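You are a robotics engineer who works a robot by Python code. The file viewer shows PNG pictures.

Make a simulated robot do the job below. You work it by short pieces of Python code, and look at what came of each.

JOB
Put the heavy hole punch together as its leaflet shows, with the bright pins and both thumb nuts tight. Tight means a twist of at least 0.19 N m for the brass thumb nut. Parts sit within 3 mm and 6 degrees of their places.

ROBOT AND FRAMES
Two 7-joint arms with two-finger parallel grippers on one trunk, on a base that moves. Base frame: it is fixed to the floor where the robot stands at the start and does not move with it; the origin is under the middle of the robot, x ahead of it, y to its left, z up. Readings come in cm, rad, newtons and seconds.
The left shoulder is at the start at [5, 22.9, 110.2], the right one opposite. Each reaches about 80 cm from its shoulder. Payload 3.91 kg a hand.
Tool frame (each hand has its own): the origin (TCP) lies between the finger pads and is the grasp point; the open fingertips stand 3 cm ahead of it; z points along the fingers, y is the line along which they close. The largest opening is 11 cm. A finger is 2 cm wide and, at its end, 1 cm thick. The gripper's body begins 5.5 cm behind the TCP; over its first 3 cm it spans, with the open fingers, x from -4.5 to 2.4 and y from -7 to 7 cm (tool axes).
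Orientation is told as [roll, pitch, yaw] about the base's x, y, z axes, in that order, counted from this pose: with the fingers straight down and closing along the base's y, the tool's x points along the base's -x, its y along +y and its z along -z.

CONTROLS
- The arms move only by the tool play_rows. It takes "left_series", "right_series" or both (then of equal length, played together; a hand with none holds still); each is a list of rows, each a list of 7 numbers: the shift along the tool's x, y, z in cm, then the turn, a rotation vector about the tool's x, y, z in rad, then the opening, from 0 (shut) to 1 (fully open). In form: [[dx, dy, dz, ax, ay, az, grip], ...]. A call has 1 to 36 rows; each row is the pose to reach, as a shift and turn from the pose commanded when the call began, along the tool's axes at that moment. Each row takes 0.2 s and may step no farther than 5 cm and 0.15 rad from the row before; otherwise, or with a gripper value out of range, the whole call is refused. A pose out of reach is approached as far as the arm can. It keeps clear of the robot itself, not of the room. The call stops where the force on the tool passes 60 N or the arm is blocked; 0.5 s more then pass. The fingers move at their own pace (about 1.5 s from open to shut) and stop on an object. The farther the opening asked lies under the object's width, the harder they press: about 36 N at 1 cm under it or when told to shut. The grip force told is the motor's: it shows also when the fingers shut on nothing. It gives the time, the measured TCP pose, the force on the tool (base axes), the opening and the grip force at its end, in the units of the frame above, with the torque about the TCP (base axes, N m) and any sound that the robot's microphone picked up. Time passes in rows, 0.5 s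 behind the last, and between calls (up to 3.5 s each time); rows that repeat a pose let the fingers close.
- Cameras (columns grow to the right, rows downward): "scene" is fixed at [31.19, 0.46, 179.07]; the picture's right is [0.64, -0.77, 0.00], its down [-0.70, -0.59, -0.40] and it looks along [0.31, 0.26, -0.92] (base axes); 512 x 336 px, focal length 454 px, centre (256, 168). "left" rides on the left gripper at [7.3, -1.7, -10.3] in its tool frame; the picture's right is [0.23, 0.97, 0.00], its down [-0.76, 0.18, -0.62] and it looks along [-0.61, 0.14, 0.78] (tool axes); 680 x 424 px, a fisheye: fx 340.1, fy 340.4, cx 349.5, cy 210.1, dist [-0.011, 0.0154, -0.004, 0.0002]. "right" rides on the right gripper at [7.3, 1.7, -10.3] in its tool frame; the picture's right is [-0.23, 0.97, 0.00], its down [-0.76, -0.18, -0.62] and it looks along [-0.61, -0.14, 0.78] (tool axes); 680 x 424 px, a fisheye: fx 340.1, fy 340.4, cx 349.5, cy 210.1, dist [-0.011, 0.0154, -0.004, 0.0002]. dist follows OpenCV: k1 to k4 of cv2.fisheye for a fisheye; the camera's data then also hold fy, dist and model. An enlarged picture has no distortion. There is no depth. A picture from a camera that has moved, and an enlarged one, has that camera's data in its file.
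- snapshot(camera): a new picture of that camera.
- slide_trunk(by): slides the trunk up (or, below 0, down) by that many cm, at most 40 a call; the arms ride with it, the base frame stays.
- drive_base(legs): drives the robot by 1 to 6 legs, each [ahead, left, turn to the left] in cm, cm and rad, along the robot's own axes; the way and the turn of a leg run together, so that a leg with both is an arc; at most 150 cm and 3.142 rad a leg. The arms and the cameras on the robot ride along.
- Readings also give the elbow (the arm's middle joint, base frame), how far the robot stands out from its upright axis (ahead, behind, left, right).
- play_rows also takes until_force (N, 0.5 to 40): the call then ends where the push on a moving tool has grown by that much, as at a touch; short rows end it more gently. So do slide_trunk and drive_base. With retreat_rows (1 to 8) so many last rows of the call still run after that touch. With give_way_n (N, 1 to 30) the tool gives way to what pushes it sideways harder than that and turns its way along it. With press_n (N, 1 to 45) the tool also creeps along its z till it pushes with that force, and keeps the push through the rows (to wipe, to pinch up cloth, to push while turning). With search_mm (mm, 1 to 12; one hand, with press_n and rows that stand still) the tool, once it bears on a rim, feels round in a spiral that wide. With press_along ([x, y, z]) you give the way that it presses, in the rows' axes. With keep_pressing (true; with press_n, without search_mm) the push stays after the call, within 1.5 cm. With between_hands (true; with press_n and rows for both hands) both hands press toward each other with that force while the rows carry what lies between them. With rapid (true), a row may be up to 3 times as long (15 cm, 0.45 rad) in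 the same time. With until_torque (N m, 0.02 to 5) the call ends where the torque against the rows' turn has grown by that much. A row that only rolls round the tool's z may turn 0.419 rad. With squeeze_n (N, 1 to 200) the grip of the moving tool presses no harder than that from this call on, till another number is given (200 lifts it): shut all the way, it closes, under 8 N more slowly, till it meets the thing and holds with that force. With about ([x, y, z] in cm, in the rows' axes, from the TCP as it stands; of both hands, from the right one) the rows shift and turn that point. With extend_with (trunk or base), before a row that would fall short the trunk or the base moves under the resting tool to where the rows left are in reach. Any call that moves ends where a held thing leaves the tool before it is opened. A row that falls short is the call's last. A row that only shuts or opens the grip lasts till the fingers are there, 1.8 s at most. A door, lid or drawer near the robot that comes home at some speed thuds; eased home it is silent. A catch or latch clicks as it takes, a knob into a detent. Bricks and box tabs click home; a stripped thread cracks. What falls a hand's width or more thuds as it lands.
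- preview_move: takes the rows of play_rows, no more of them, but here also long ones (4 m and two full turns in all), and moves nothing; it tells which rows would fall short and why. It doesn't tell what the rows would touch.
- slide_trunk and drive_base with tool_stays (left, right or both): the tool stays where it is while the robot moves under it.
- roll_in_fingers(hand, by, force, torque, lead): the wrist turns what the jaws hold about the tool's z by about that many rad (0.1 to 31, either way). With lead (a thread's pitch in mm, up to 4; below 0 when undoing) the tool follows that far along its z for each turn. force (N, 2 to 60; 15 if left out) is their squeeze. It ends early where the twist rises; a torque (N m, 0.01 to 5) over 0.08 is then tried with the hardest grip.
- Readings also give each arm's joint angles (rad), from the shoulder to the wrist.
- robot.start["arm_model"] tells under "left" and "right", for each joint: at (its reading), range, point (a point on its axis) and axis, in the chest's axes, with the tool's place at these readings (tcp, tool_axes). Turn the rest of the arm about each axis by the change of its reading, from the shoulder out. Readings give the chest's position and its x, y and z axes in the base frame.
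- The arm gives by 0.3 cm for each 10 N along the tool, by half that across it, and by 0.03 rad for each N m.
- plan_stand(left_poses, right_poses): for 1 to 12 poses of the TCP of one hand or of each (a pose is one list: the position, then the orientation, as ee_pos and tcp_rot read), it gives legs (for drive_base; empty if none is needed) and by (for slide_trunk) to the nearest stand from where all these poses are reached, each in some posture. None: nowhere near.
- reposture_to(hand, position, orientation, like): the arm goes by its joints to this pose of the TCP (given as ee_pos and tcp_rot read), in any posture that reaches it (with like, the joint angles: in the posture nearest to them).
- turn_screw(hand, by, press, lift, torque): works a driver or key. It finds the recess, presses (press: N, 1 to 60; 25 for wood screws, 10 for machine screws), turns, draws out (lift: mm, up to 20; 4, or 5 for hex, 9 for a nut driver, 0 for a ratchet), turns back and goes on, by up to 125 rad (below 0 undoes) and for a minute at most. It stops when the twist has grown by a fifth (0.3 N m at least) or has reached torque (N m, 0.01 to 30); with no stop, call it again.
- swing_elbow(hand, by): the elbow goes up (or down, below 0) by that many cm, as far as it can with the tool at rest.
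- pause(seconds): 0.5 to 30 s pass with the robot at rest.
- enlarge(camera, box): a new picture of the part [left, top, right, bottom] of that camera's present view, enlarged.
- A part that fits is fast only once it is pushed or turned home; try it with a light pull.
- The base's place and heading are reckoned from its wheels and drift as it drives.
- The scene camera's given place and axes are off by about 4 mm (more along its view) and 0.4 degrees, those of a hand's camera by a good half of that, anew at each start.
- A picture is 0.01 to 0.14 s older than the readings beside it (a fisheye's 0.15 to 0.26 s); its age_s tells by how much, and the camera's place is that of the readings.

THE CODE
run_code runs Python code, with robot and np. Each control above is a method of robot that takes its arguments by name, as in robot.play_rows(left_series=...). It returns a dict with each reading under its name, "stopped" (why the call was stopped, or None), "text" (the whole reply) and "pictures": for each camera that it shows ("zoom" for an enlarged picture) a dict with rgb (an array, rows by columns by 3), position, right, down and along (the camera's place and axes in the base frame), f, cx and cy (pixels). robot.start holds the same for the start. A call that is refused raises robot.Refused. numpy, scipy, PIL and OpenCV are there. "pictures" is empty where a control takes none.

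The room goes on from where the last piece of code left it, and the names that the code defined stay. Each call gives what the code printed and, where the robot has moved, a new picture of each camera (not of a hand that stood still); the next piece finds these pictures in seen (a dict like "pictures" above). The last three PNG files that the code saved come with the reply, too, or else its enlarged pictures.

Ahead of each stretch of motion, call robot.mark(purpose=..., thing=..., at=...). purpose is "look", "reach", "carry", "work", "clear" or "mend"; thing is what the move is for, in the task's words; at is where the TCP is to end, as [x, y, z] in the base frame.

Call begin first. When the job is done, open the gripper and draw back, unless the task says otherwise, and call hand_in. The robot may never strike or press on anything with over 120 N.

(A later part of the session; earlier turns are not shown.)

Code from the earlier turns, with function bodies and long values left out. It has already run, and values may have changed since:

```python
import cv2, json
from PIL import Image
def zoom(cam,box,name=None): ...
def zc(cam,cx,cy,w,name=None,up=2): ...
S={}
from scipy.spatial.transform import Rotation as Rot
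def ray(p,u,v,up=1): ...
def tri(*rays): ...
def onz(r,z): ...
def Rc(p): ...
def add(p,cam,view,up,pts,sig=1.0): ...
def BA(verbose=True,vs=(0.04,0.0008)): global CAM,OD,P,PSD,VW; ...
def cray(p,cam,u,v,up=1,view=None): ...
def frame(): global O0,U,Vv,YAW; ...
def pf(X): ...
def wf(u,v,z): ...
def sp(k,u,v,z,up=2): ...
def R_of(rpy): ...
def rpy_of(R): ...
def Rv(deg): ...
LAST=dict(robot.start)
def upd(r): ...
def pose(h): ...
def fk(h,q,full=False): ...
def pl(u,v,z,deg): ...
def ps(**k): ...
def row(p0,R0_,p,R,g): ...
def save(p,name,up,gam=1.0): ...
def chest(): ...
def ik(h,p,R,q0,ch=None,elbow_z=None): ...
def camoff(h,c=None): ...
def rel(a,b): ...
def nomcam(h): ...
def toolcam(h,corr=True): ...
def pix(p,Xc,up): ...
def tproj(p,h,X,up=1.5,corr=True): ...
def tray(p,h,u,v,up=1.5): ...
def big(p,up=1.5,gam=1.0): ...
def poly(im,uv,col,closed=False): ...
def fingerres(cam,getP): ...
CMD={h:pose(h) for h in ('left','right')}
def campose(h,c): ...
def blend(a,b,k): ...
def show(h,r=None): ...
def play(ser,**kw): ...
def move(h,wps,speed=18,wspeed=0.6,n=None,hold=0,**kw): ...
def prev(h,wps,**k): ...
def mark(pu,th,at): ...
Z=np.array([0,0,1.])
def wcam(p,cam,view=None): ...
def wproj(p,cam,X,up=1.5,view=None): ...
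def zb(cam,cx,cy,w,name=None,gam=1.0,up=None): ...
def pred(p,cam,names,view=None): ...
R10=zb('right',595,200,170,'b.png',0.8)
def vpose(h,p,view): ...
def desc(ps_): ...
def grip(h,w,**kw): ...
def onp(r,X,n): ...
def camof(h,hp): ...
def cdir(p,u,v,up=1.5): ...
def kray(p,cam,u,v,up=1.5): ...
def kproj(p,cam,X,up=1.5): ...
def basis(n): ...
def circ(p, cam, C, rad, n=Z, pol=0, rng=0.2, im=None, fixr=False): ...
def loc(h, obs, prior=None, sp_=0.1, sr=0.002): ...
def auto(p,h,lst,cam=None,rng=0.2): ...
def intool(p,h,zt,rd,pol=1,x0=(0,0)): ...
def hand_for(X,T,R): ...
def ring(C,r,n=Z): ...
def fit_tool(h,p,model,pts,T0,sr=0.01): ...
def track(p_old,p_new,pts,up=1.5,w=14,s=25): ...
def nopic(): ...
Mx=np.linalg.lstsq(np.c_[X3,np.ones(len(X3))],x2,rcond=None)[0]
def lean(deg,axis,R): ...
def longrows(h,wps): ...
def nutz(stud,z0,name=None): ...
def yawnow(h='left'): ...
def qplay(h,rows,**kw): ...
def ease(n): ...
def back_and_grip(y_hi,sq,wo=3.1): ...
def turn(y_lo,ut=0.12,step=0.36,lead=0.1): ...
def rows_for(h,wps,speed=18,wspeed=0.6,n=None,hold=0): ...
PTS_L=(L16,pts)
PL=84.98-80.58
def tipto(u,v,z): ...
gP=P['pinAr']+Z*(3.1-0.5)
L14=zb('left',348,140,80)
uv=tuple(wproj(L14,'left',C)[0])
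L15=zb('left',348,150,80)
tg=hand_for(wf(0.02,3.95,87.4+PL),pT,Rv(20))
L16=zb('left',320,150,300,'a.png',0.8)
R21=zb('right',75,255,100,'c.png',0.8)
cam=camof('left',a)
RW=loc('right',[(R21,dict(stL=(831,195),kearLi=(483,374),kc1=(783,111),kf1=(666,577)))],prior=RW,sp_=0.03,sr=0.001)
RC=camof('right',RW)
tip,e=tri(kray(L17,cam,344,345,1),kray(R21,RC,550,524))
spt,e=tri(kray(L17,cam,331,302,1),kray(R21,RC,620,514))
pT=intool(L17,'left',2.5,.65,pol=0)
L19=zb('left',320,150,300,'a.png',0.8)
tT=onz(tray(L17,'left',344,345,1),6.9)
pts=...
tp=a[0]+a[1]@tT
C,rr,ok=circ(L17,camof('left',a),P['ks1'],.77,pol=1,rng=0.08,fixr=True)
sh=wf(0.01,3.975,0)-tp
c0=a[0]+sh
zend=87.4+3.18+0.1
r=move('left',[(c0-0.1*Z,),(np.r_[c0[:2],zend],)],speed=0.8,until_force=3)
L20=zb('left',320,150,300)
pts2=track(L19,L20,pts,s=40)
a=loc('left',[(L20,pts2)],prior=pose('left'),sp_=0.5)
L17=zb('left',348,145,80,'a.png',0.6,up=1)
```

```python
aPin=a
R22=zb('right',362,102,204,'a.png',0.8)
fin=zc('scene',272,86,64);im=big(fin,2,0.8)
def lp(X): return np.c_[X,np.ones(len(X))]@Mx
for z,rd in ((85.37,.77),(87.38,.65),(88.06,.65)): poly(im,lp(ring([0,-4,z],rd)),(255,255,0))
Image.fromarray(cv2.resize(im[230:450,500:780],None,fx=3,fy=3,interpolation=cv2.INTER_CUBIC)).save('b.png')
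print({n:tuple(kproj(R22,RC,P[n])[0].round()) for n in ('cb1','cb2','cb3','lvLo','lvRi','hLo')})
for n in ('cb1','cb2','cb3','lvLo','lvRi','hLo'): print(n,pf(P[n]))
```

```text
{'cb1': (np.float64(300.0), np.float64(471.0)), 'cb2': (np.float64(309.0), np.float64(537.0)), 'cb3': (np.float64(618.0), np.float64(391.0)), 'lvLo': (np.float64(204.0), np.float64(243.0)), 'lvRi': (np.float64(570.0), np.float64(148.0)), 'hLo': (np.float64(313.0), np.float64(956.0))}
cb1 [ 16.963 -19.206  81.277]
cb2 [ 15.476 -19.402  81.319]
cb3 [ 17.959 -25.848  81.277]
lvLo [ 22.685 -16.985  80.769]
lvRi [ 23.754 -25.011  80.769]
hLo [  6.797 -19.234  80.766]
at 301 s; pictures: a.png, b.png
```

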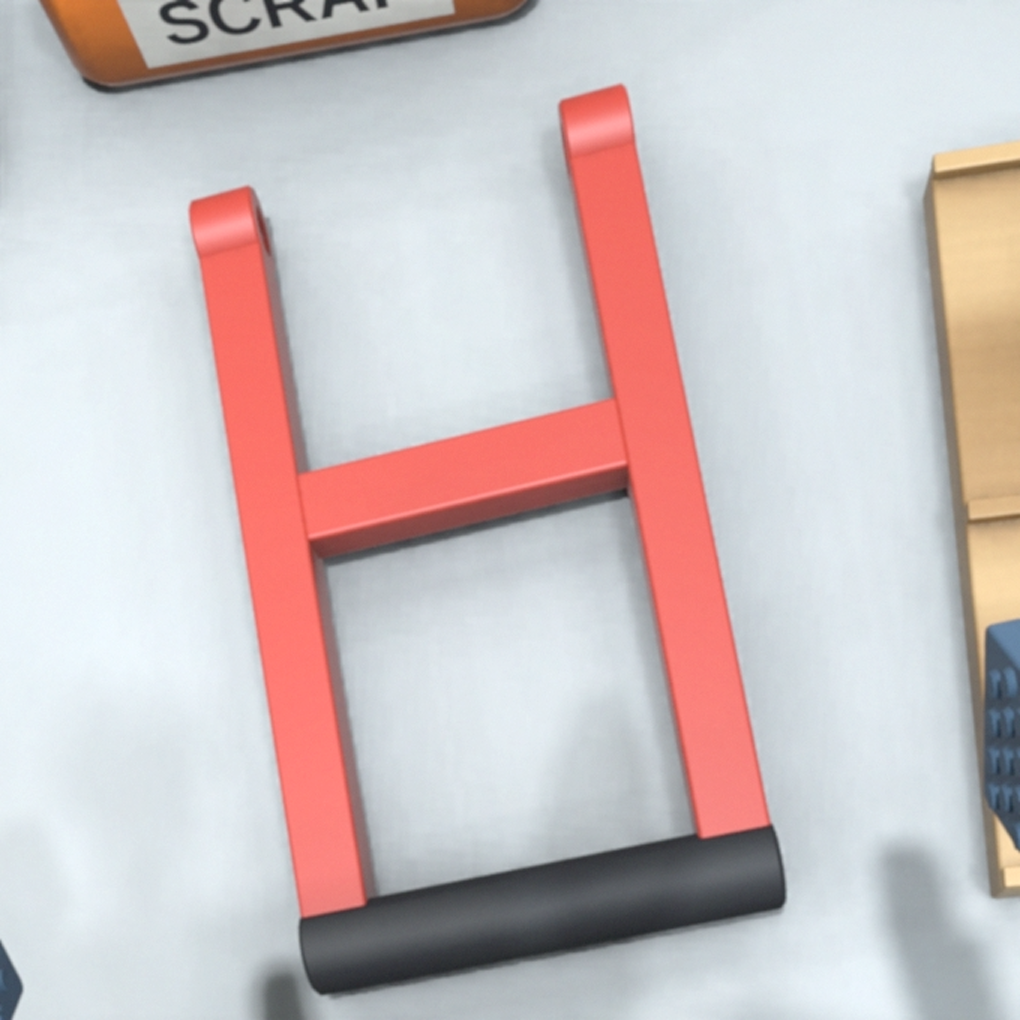

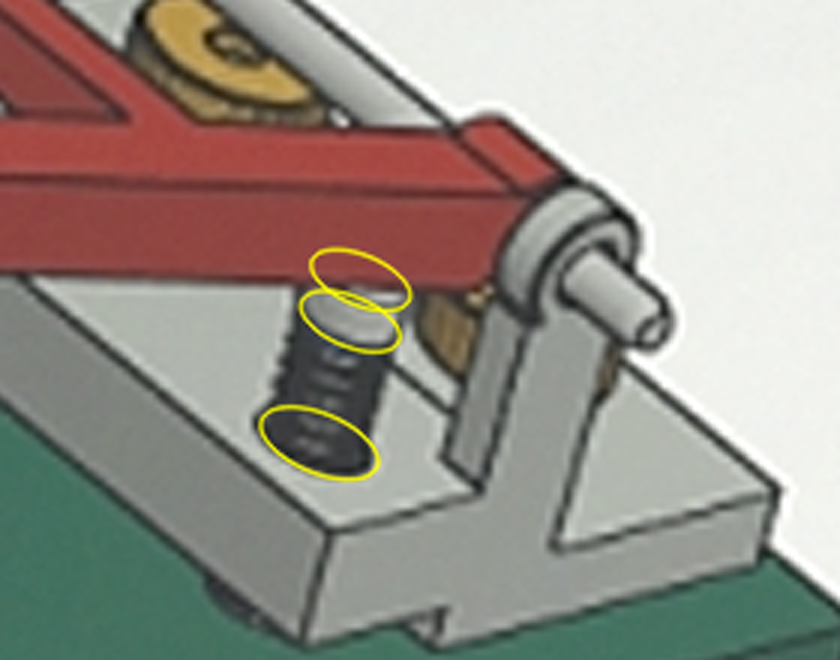

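```python
CMD['left']=(aPin[0],CMD['left'][1]);c0=aPin[0]
mark('clear','bright pin',c0+Z*4)
r=grip('left',2.3)
rd=P['rodL']-P['rodR'];rd[2]=0;RL=np.linalg.norm(rd);rd/=RL;ryaw=np.degrees(np.arctan2(rd@Vv,rd@U));print(RL,ryaw)
gR=P['rodR']+rd*0.25;gR[2]=80.58+3.1
mark('reach','hinge rod',gR)
r=move('left',[(c0+Z*2,),(c0+Z*4+Vv*0.5,),(wf(11,13,93),Rv(70),2.4),(gR+Z*3.2+0.1*Vv,Rv(ryaw),2.4)],speed=14)
L13=zb('left',348,150,300,'a.png',0.8);pred(L13,'left',['rodR','pinCr','pbFR','pbBR','bdBR'])
S['b7']=zb('scene',276,188,85,'c.png',up=2)
R21=zb('right',110,250,110,'b.png',0.8)
```

```text
left meas [-0.085  3.909 90.72 ] rot [ 0.34 -0.17 19.98] cmd [-0.024  3.989 90.775] w 2.31 gf 0.1 F [-0.2, 0.2, -0.5] T [-0.04, 0.01, 0.0] q [1.576, 0.585, -1.538, 1.806, -1.56, 1.611, -1.484]
stopped: None {'left_mean force': [0.15, -0.12, -0.13], 'right_mean force': [0.16, 0.08, 0.36], "left joints allow a turn about the tool's z of": [1.396, -4.363]} chest z [14.6, 8.15, 108.43]
13.549628195749142 78.25345543236443
left meas [12.834 14.59  86.76 ] rot [ 0.23 -0.06 78.02] cmd [12.744 14.565 86.88 ] w 2.31 gf 0.1 F [-0.2, -0.1, 0.6] T [-0.01, 0.0, -0.03] q [1.515, 0.628, -1.569, 1.293, -1.606, 1.532, -1.026]
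stopped: None {"left joints allow a turn about the tool's z of": [1.92, -4.014]} chest z [14.63, 8.18, 108.64]
{'rodR': (514, 499), 'pinCr': (179, 739), 'pbFR': (265, 543), 'pbBR': (82, 548), 'bdBR': (38, 429)}
at 305 s; pictures: scene, left, a.png, c.png, b.png
```

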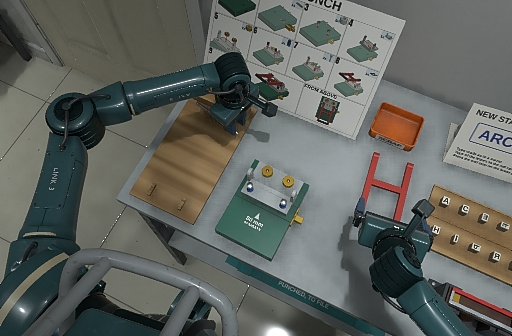

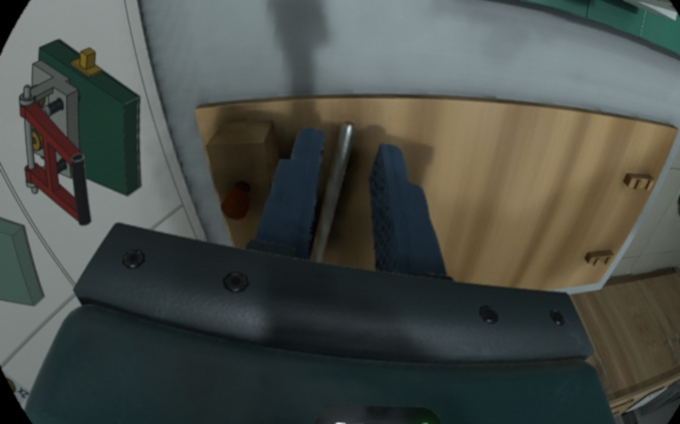

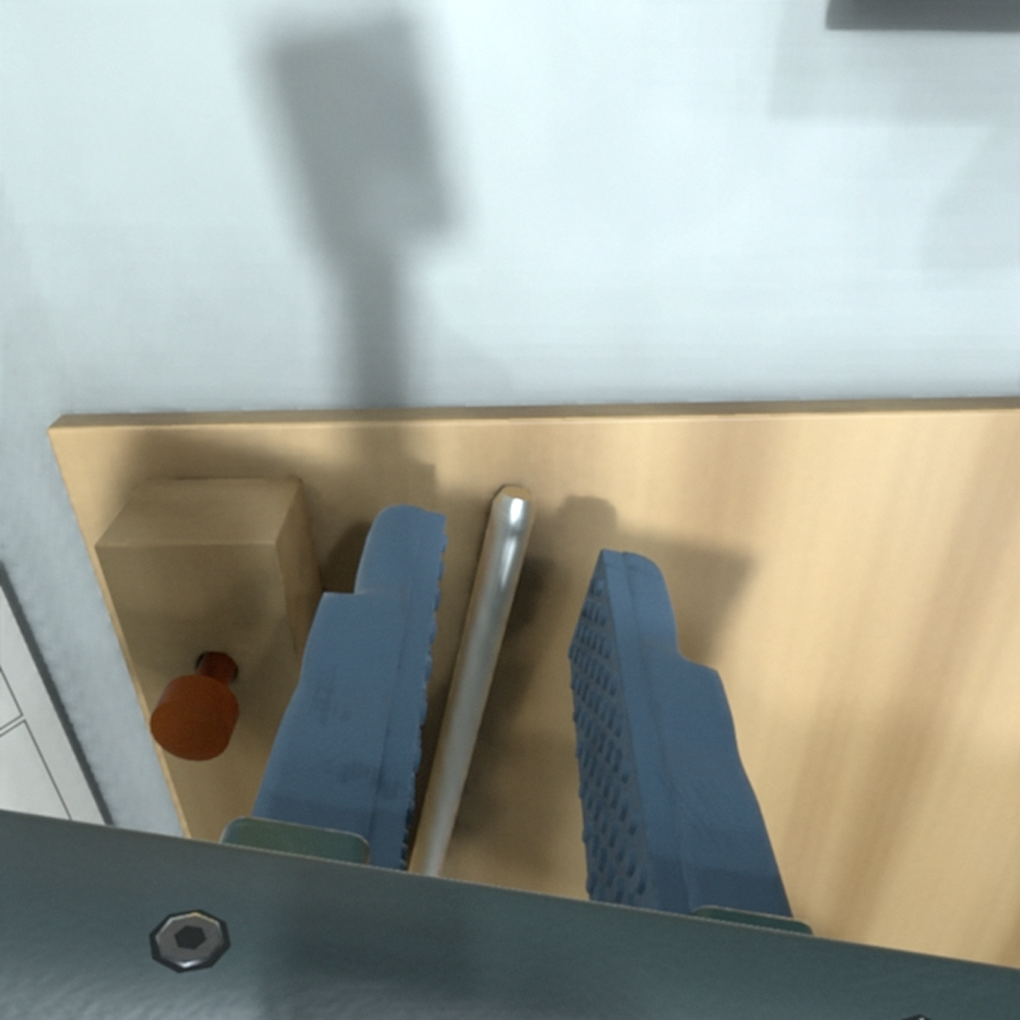

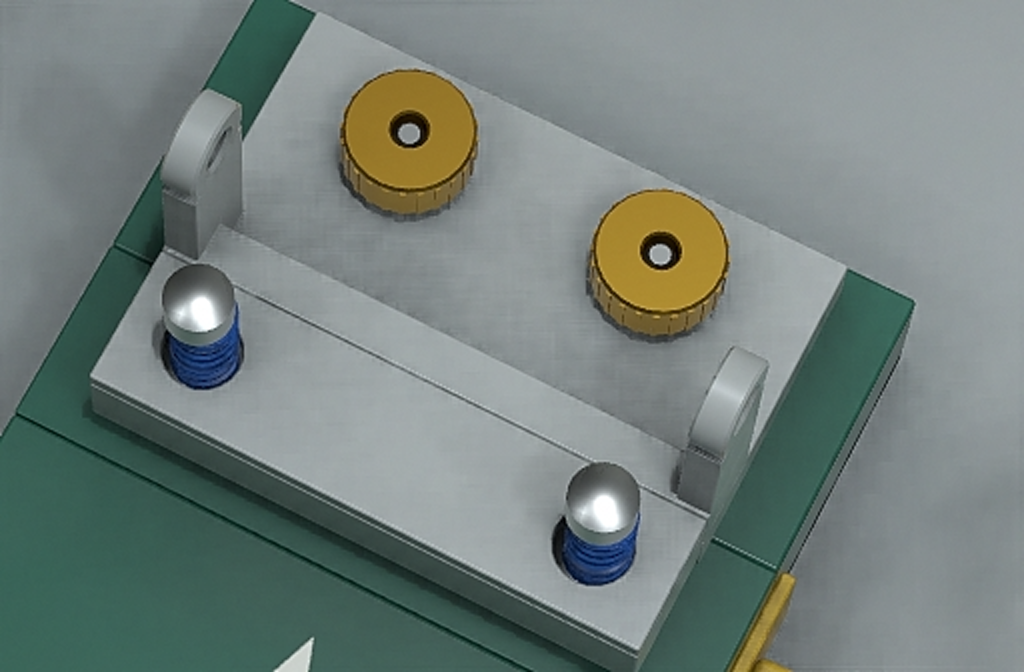

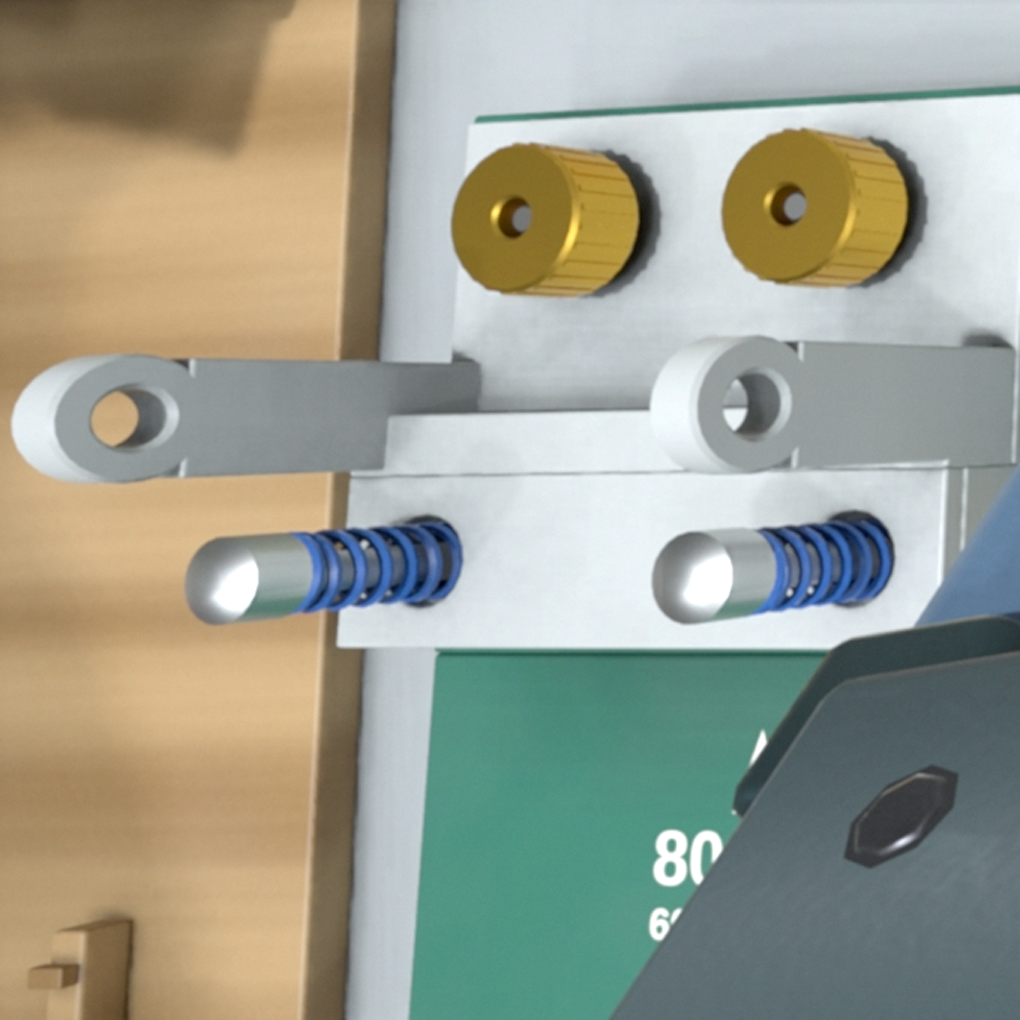

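```python
zt=81.55
E={n:onz(kray(R22,RC,*uv),zt) for n,uv in dict(bLo=(301,917),bLi=(366,905),bRi=(699,838),bRo=(768,825),eLo=(200,258),eLi=(259,245),eRi=(573,160),eRo=(634,143)).items()}
E2={n:sp('lever',*uv,zt) for n,uv in dict(bLo=(309,489),bLi=(353,502),bRi=(572,572),bRo=(615,588),eLo=(424,80),eLi=(467,92),eRi=(673,157),eRo=(715,169)).items()}
for n in E: print(n,pf(E[n]),pf(E2[n]))
dd=sum(E['e'+k]-E['b'+k]+E2['e'+k]-E2['b'+k] for k in ('Lo','Li','Ri','Ro'));LU=dd/np.linalg.norm(dd);LV=np.cross(Z,LU);lyaw=np.degrees(np.arctan2(LU@Vv,LU@U));print(lyaw)
mid=sum(E.values())/8;LO=mid+LU*(((P['lvLo']+P['lvRi'])/2-mid)@LU);LO[2]=P['lvLo'][2]
def lf(X): return np.array([(X-LO)@LU,(X-LO)@LV,X[2]-LO[2]])
for n in E: print(n,lf(E[n]),lf(E2[n]))
for n in ('cb1','cb2','cb3','lvLo','lvRi','hLo'): print(n,lf(P[n]))
for uv in [(300,391),(300,358),(800,397),(800,366),(881,378),(948,392),(976,400)]: print('side',uv,lf(onp(cray(R10,'right',*uv,1.5,'R2'),LO+LV*4.7,LV)))
for uv in [(300,446),(800,454)]: print('inner top',uv,lf(onp(cray(R10,'right',*uv,1.5,'R2'),LO+LV*3.33,LV)))
for uv in [(500,681),(500,645)]: print('right inner',uv,lf(onp(cray(R10,'right',*uv,1.5,'R2'),LO-LV*3.33,LV)))
for n in ('kearR','kearLi'): C,rr,ok=circ(R21,RC,P[n],0.51,n=Vv,rng=0.08);print(n,pf(P[n]),pf(C),rr,ok)
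C,rr,ok=circ(S['b7'],wcam(S['b7'],'scene'),P['kearLi'],0.51,n=Vv,rng=0.08,fixr=True);print(pf(C),ok)
Rg=lean(-45,LV,Rv(lyaw))
tipc=LO-10*LU;tipc[2]=79.92+0.2+0.707;gL=tipc-3.05*Rg[:,2];print(pf(gL))
Rw=CMD['right'][1]
Rmid=Rw@Rot.from_rotvec([0,0,-1.57]).as_matrix()
CMD['right']=RW
wpsR=[(wf(6.5,-24,94),Rmid,11),(gL+Z*6.5-LU*1.0,Rg@Rot.from_rotvec([0,0,0.1]).as_matrix(),11),(gL+Z*3,Rg,11)]
rows=rows_for('right',wpsR);print(len(rows),np.round(rows[-1],2),robot.preview_move(right_series=rows)['text'])
TH=14;Rf=lean(-(45-TH),Vv,Rv(0));gF=wf(2.4-10*np.cos(np.radians(TH)),0,88.76+10*np.sin(np.radians(TH)))-3.05*Rf[:,2]
rr_=longrows('right',[(wf(6.5,-24,94),Rmid,1),(gL+Z*3,Rg@Rot.from_rotvec([0,0,0.05]).as_matrix(),1),(gL,Rg@Rot.from_rotvec([0,0,0.02]).as_matrix(),1),(gL+Z*10,Rg@Rot.from_rotvec([0,0,0.02]).as_matrix(),.86),(gF+Z*4,Rf,.86),(gF,Rf,.86),(gF,Rf,.86),(gF,Rf,.86),(gF,Rf,.86),(gF,Rf,.86)])
l0=CMD['left'];rl=longrows('left',[(l0[0],l0[1],.1)]*5+[(wf(12,12,96),Rv(85),.1),(wf(12,-10,96),Rv(90),.1),(wf(6,-20,95),Rv(90),.1),(wf(2.4,-19.7,91.6),Rv(90),.1),(wf(2.4,-6.6,91.6),Rv(90),.1)])
print(robot.preview_move(left_series=rl,right_series=rr_)['text'])
print(ik('right',gF,Rf,[1.7,0.5,-1.7,2.1,-2.2,1.3,-1.5],None,110),ik('left',wf(2.4,-19.7,91.6),Rv(90),LAST['left_joint angles'],None,110))
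```

```text
bLo [  7.455 -19.187  81.55 ] [  7.393 -19.119  81.55 ]
bLi [  7.628 -20.518  81.55 ] [  7.635 -20.468  81.55 ]
bRi [  8.585 -27.075  81.55 ] [  8.67  -27.177  81.55 ]
bRo [  8.758 -28.38   81.55 ] [  8.805 -28.506  81.55 ]
eLo [ 21.777 -17.156  81.55 ] [ 21.84  -17.057  81.55 ]
eLi [ 21.899 -18.454  81.55 ] [ 22.088 -18.44   81.55 ]
eRi [ 22.871 -25.107  81.55 ] [ 23.016 -25.095  81.55 ]
eRo [ 23.064 -26.352  81.55 ] [ 23.245 -26.423  81.55 ]
8.09966222587738
bLo [-15.351   4.654   0.781] [-15.404   4.731   0.781]
bLi [-15.368   3.312   0.781] [-15.354   3.361   0.781]
bRi [-15.344  -3.314   0.781] [-15.275  -3.427   0.781]
bRo [-15.357  -4.63    0.781] [-15.328  -4.761   0.781]
eLo [-0.886  4.648  0.781] [-0.81   4.737  0.781]
eLi [-0.948  3.346  0.781] [-0.76   3.333  0.781]
eRi [-0.923 -3.378  0.781] [-0.778 -3.387  0.781]
eRo [-0.908 -4.638  0.781] [-0.739 -4.734  0.781]
cb1 [-5.941  3.297  0.508]
cb2 [-7.441  3.312  0.55 ]
cb3 [-5.891 -3.419  0.508]
lvLo [0.036 4.689 0.   ]
lvRi [-0.036 -3.408  0.   ]
hLo [-16.01    4.701  -0.003]
side (300, 391) [-13.16    4.7     0.639]
side (300, 358) [-12.223   4.7    -0.817]
side (800, 397) [-2.97   4.7    0.578]
side (800, 366) [-1.531  4.7   -0.8  ]
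side (881, 378) [-0.335  4.7   -0.304]
side (948, 392) [0.415 4.7   0.27 ]
side (976, 400) [0.611 4.7   0.594]
inner top (300, 446) [-12.337   3.33    0.479]
inner top (800, 454) [-1.748  3.33   0.513]
right inner (500, 681) [-3.874 -3.33   0.617]
right inner (500, 645) [-2.805 -3.33  -0.715]
kearR [ 2.395 -5.609 88.767] [ 2.38  -5.609 88.656] 0.512 49
kearLi [ 2.398  4.924 88.759] [ 2.41   4.924 88.645] 0.5 44
[ 2.527  4.924 88.835] 27
[ 11.274 -23.345  82.984]
29 [-1.64 -0.09 12.36 -0.01  0.   -3.14  1.  ] every row is in reach
every row is in reach
(array([ 1.614,  0.065, -1.552,  2.046, -2.041,  1.735, -1.29 ]), np.float64(0.0), array([ 53.118, -10.319, 110.006])) (array([ 1.616, -0.216, -1.572,  0.946, -1.528,  1.588, -0.322]), np.float64(0.0), array([ 47.52 ,  26.505, 109.997]))
at 305 s; pictures: scene
```

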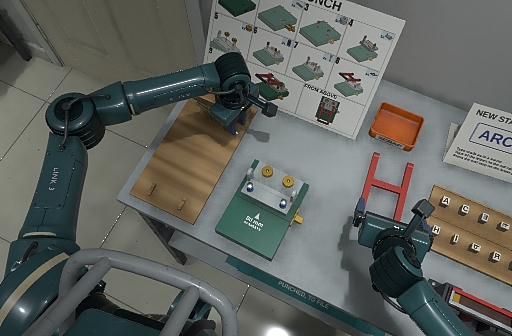

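```python
import inspect
print(wpsR)
print(gL, gF, desc((gL,Rg)), desc((gF,Rf)))
print(CMD)
```

```text
[(array([69.225, -1.781, 94.   ]), array([[-0.341,  0.665,  0.665],
       [ 0.94 ,  0.241,  0.241],
       [ 0.001,  0.707, -0.707]]), 11), (array([72.825, -0.506, 89.484]), array([[-0.696, -0.272,  0.665],
       [-0.145,  0.96 ,  0.24 ],
       [-0.704,  0.071, -0.707]]), 11), (array([73.765, -0.167, 85.984]), array([[-0.665, -0.34 ,  0.665],
       [-0.24 ,  0.941,  0.24 ],
       [-0.707, -0.   , -0.707]]), 11)]
[73.765 -0.167 82.984] [49.282 18.582 93.794] (array([ 11.274, -23.345,  82.984]), array([  0. , -45. ,   8.1])) (array([-8.874, -0.   , 93.794]), array([  0., -31.,   0.]))
{'left': (array([67.478, 37.248, 86.88 ]), array([[ 0., -1., -0.],
       [-1., -0., -0.],
       [-0., -0., -1.]])), 'right': (array([66.695, -2.778, 95.918]), array([[ 0.666,  0.341,  0.663],
       [ 0.245, -0.94 ,  0.237],
       [ 0.704,  0.005, -0.71 ]]))}
at 305 s; pictures: none, as the robot has not moved
```

```python
a=robot.snapshot(camera='scene')['pictures']['scene'];b=robot.snapshot(camera='right')['pictures']['right'];c=robot.snapshot(camera='left')['pictures']['left']
Image.fromarray(big(a,2,1.0)).save('a.png');Image.fromarray(big(b,1.5,1.0)).save('b.png');Image.fromarray(big(c,1.5,1.0)).save('c.png')
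import os;print([f for f in os.listdir('.') if f.endswith('.png')]);print(list(S.keys()))
```

```text
['leaf.png', 'a.png', 'c.png', 'n.png', 'b.png']
['board', 'base', 'block', 'drawer', 'lever', 'right', 'b1', 'b2', 'pins', 'full', 'lh', 'shelf', 'd2', 'b3', 'b4', 'b5', 'b6', 'b7']
at 305 s; pictures: a.png, b.png, c.png
```

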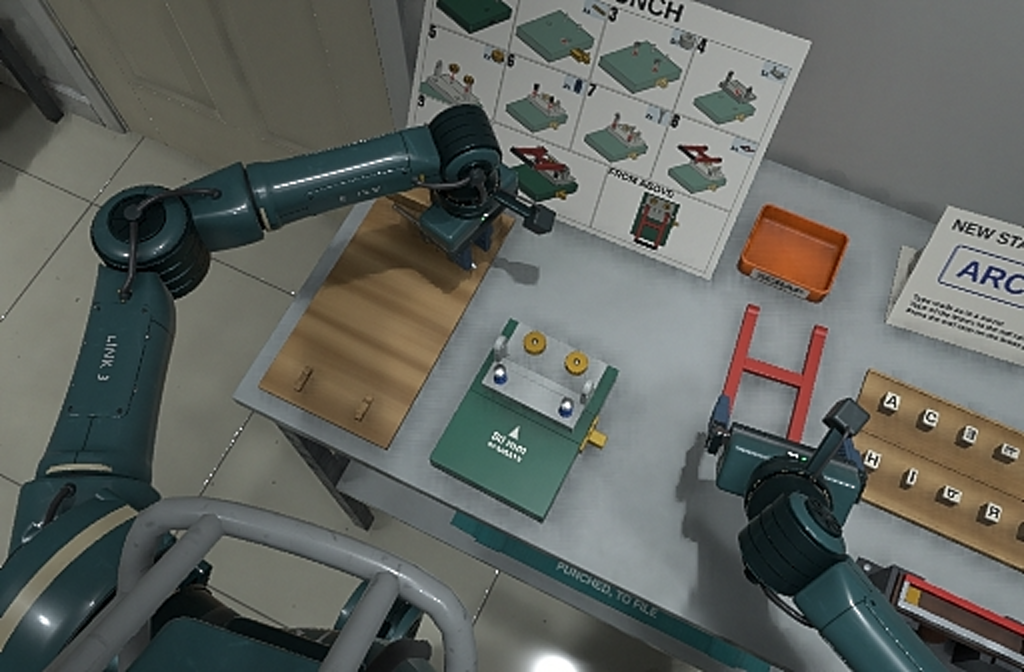

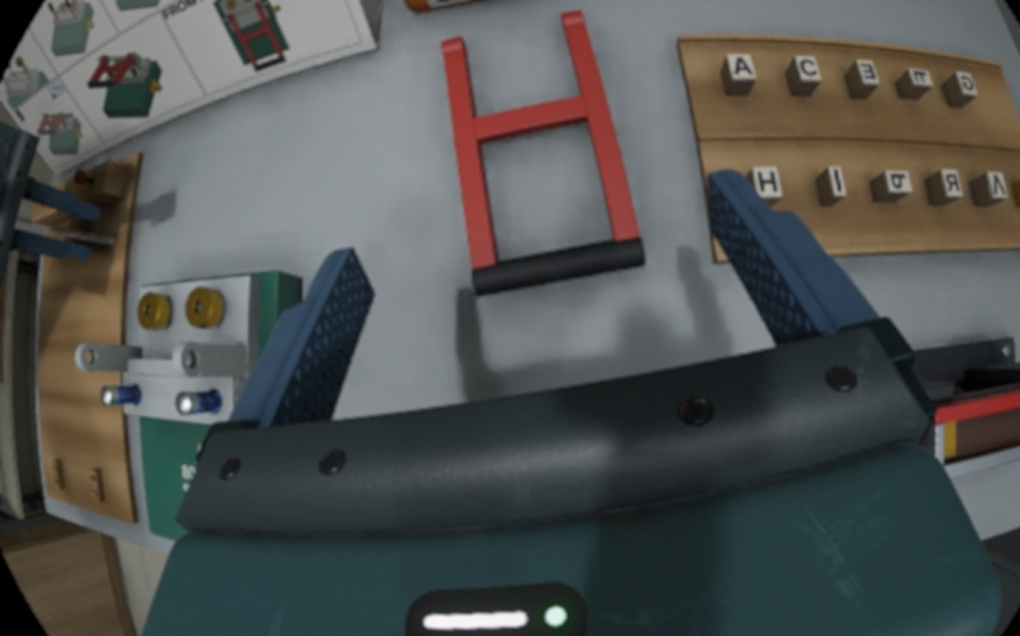

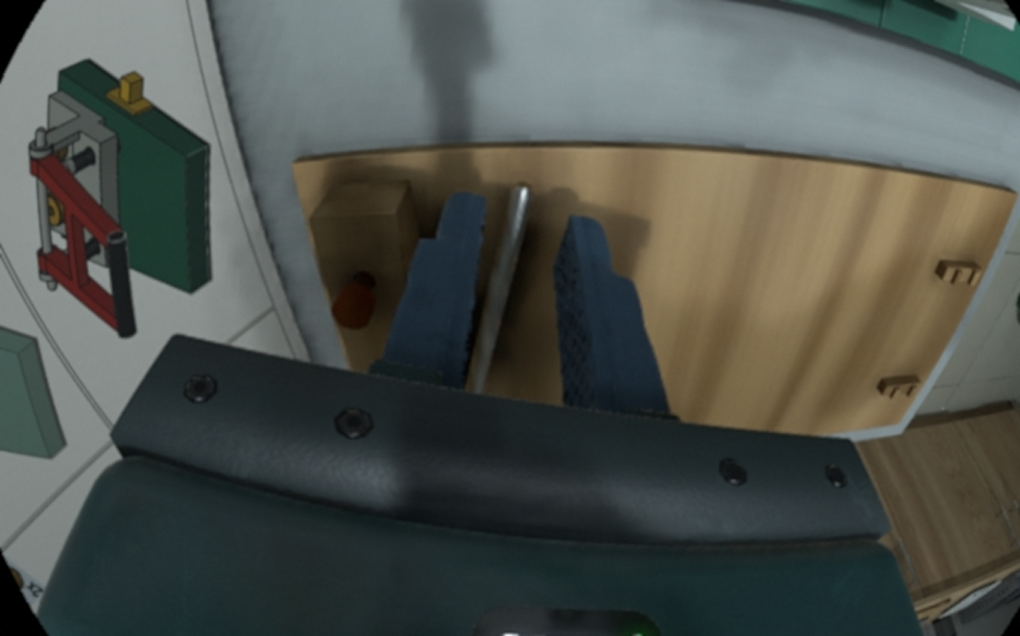

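```python
zb('left',80,135,200,'a.png',0.8,2);zb('right',362,100,200,'b.png',0.8,2);zb('scene',350,85,50,'c.png',0.9)
```

```text
at 305 s; pictures: a.png, b.png, c.png
```

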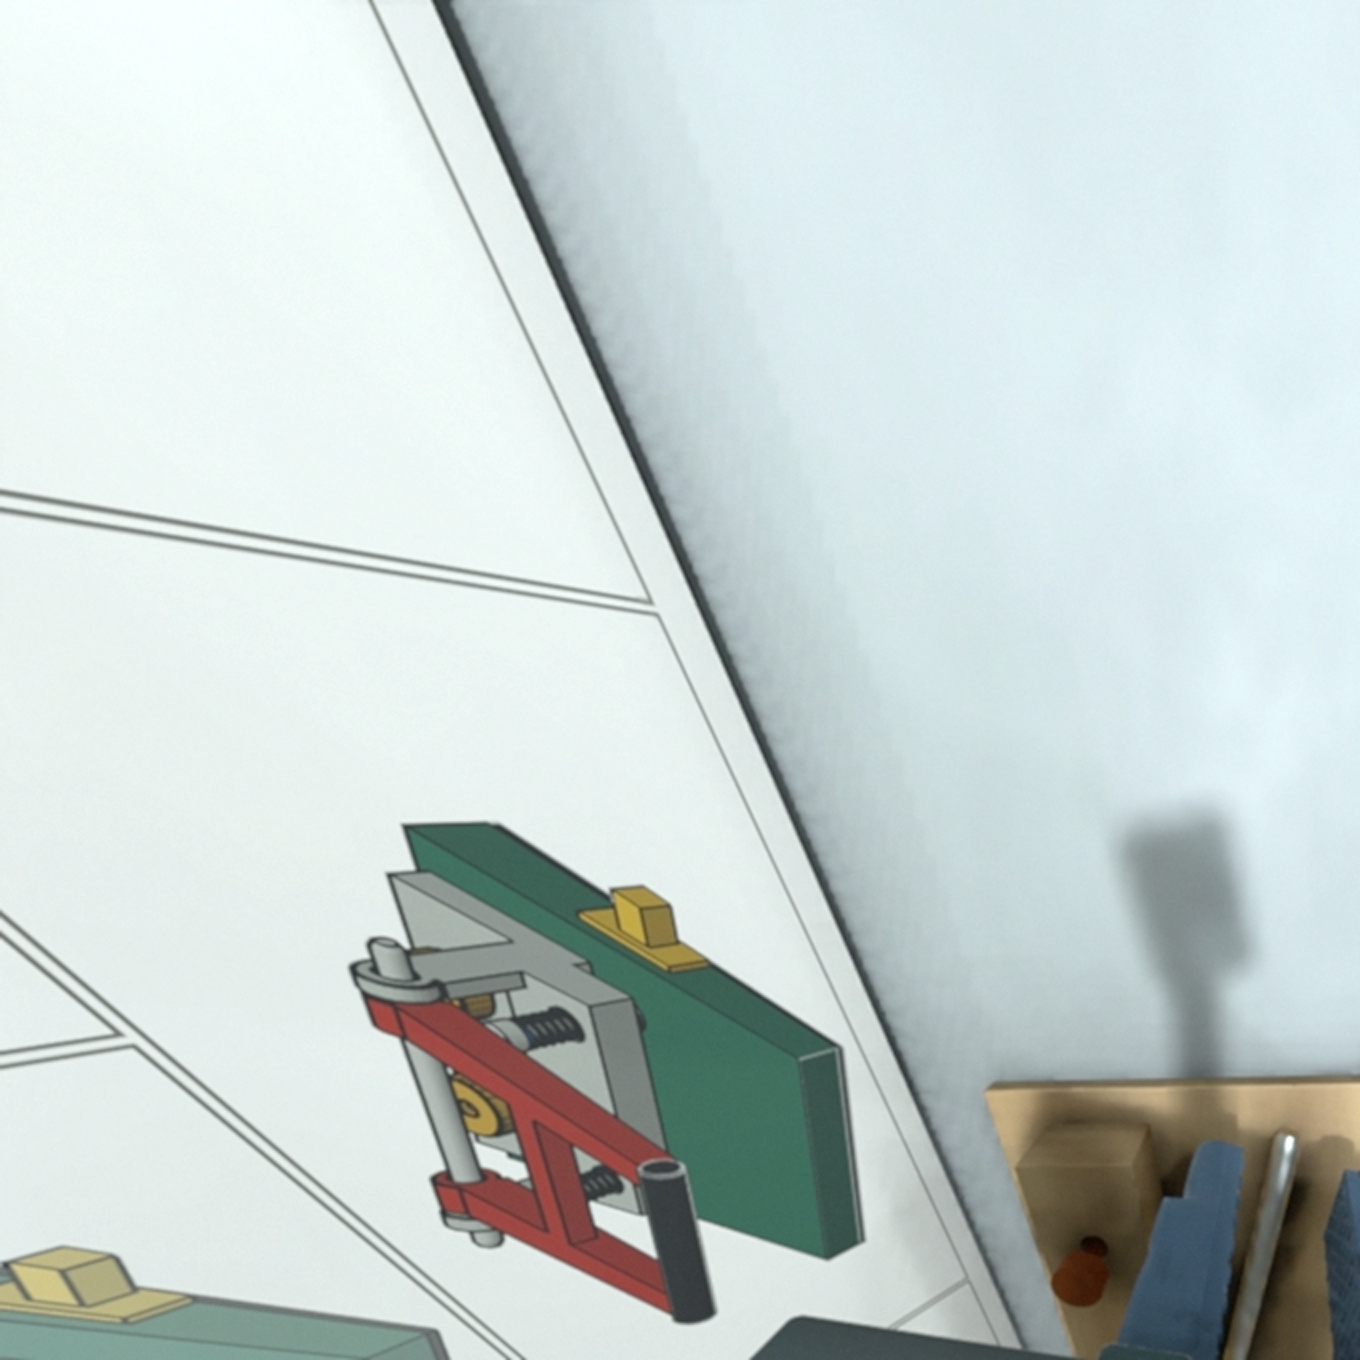

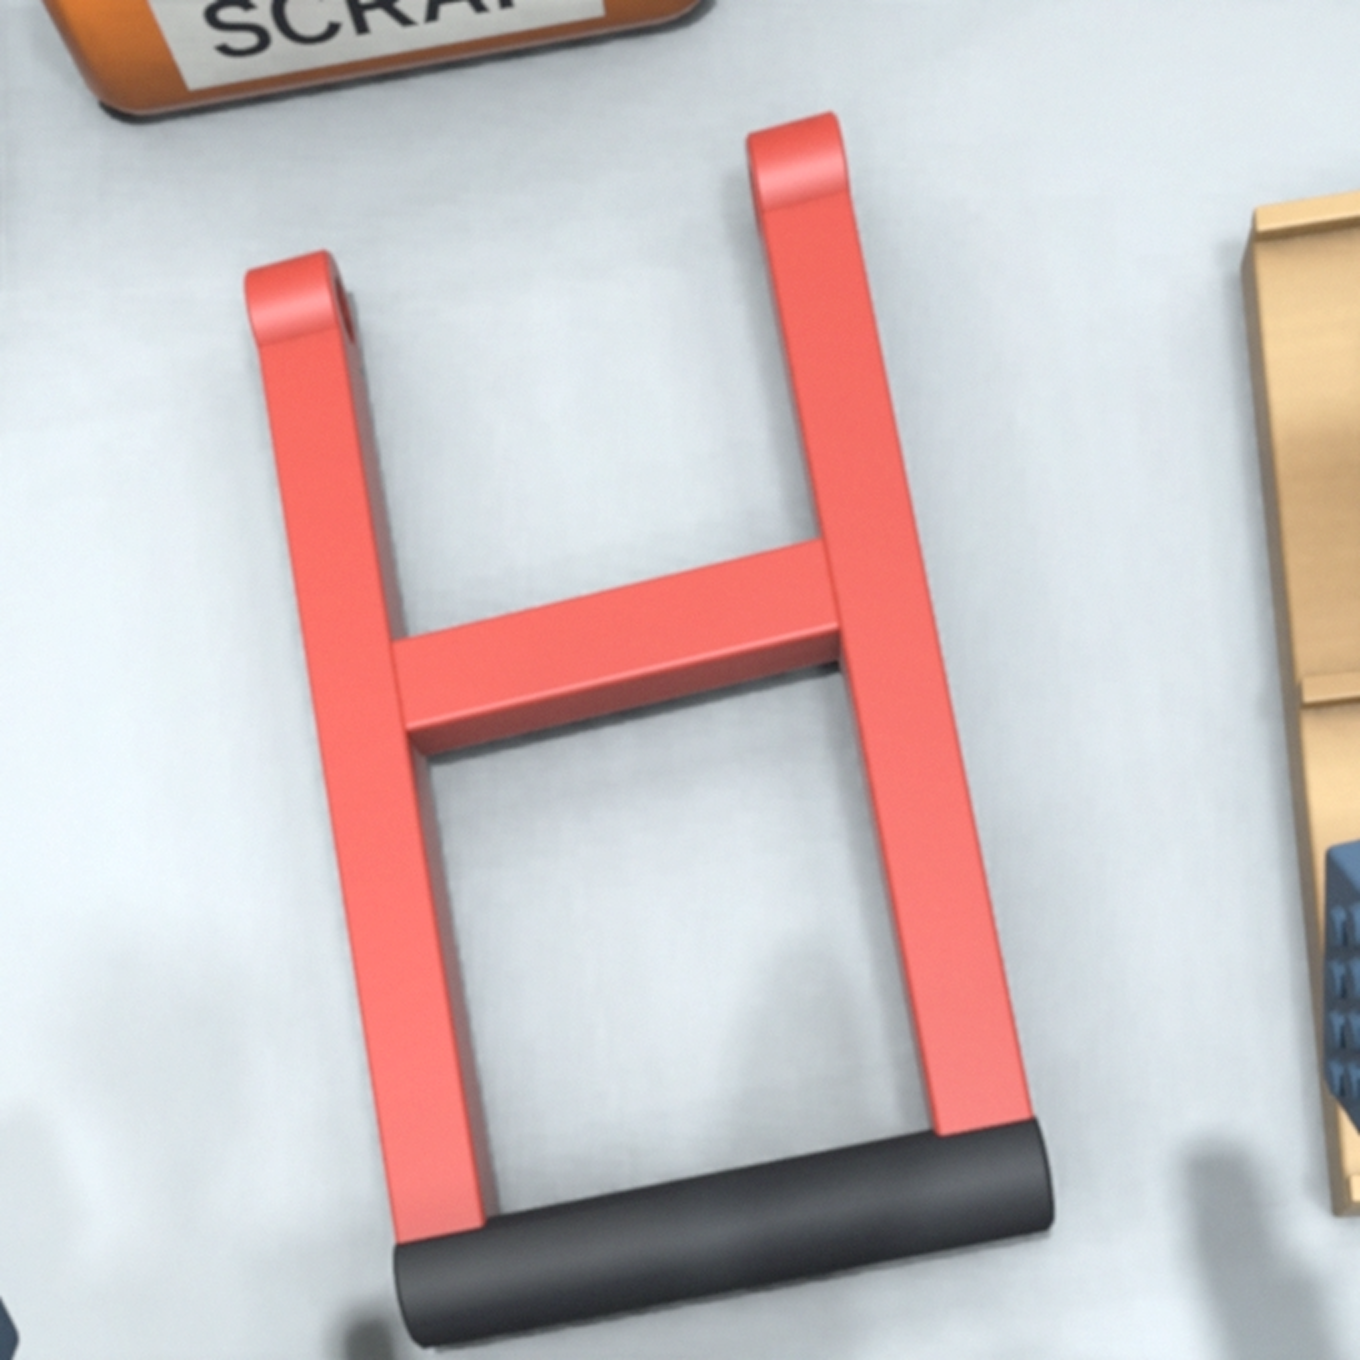

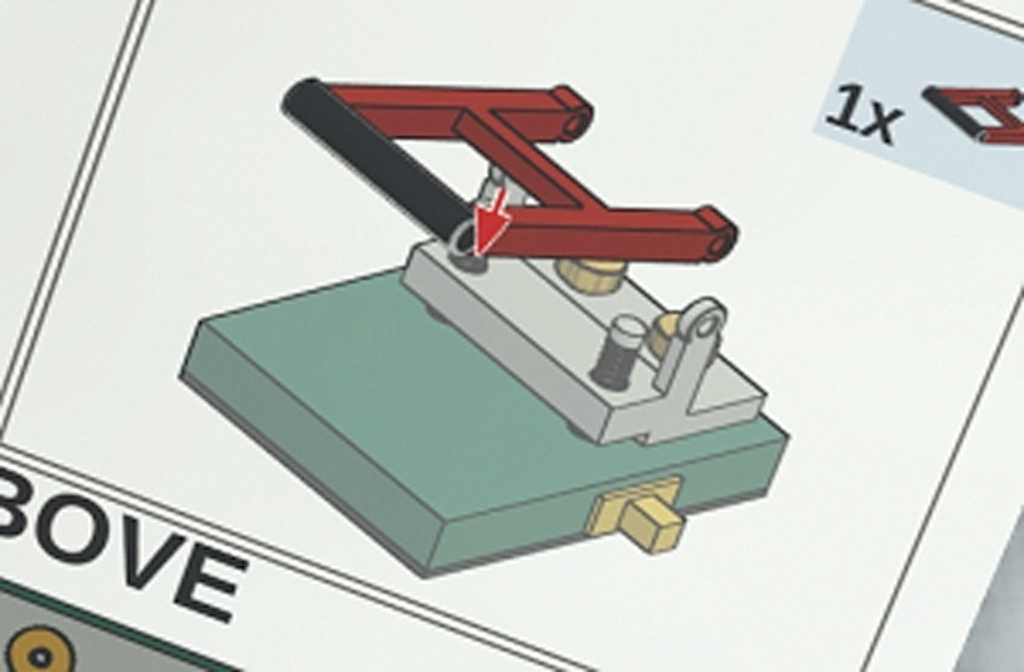

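```python
mark('reach','red lever',gL)
rows=rows_for('right',wpsR);print(len(rows))
print(robot.preview_move(right_series=rows)['text'][:300])
r=play({'right':rows})
R20=robot.snapshot(camera='right')['pictures']['right'];Image.fromarray(big(R20,1.5,0.9)).save('a.png')
```

```text
29
every row is in reach
right meas [ 11.325 -23.369  86.27 ] rot [ -0.17 -44.92   8.52] cmd [ 11.274 -23.345  85.984] w 10.85 gf 0.1 F [-0.3, -1.3, 0.1] T [-0.01, -0.02, 0.01] q [1.791, 0.674, -2.147, 1.803, -2.382, 0.737, -1.745]
stopped: None {"right joints allow a turn about the tool's z of": [5.934, -1.571]} chest z [14.66, 8.19, 108.6]
at 311 s; pictures: scene, right, a.png
```

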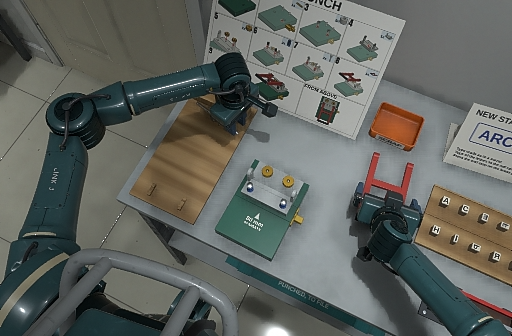

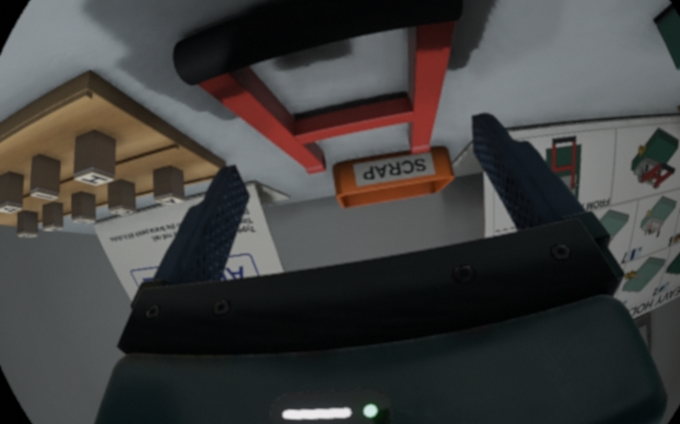

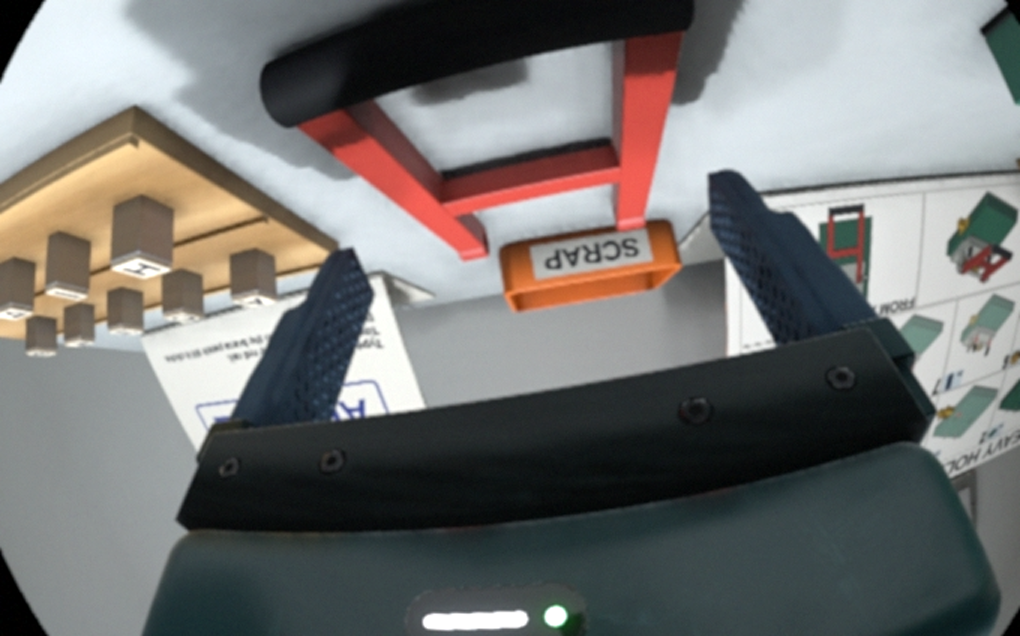

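```python
R21=zb('right',330,130,260,None)
im=big(R21,2,0.8)
cam=camof('right',blend(campose('right',R21),CMD['right'],0.5))
def LW(a,b,c): return LO+a*LU+b*LV+c*Z
print(pf(LO),pf(LO+LU)-pf(LO),{n:lf(P[n]) for n in ['cb1','cb2','cb3','lvLo','lvRi','hLo']})
def drawlever(im,p,cam,F,up):
    for b in (-4.7,-3.35,3.35,4.7):
        poly(im,kproj(p,cam,np.array([F(-.6,b,.58),F(-15.3,b,.58)]),up),(0,255,0),False)
        poly(im,kproj(p,cam,np.array([F(-.3,b,-.8),F(-15.3,b,-.8)]),up),(0,255,255),False)
        th=np.linspace(0,2*np.pi,30)
        poly(im,kproj(p,cam,np.array([F(.85*np.cos(t),b,.85*np.sin(t)) for t in th]),up),(255,255,0),False)
    for a in (-5.9,-7.45): poly(im,kproj(p,cam,np.array([F(a,-3.35,.52),F(a,3.35,.52)]),up),(0,255,0),False)
Image.fromarray(im).save('b.png')
drawlever(im,R21,cam,LW,2);Image.fromarray(im).save('a.png')
```

```text
[ 23.309 -21.632  80.769] [0.99  0.141 0.   ] {'cb1': array([-5.941,  3.297,  0.508]), 'cb2': array([-7.441,  3.312,  0.55 ]), 'cb3': array([-5.891, -3.419,  0.508]), 'lvLo': array([0.036, 4.689, 0.   ]), 'lvRi': array([-0.036, -3.408,  0.   ]), 'hLo': array([-16.01 ,   4.701,  -0.003])}
at 311 s; pictures: b.png, a.png
```

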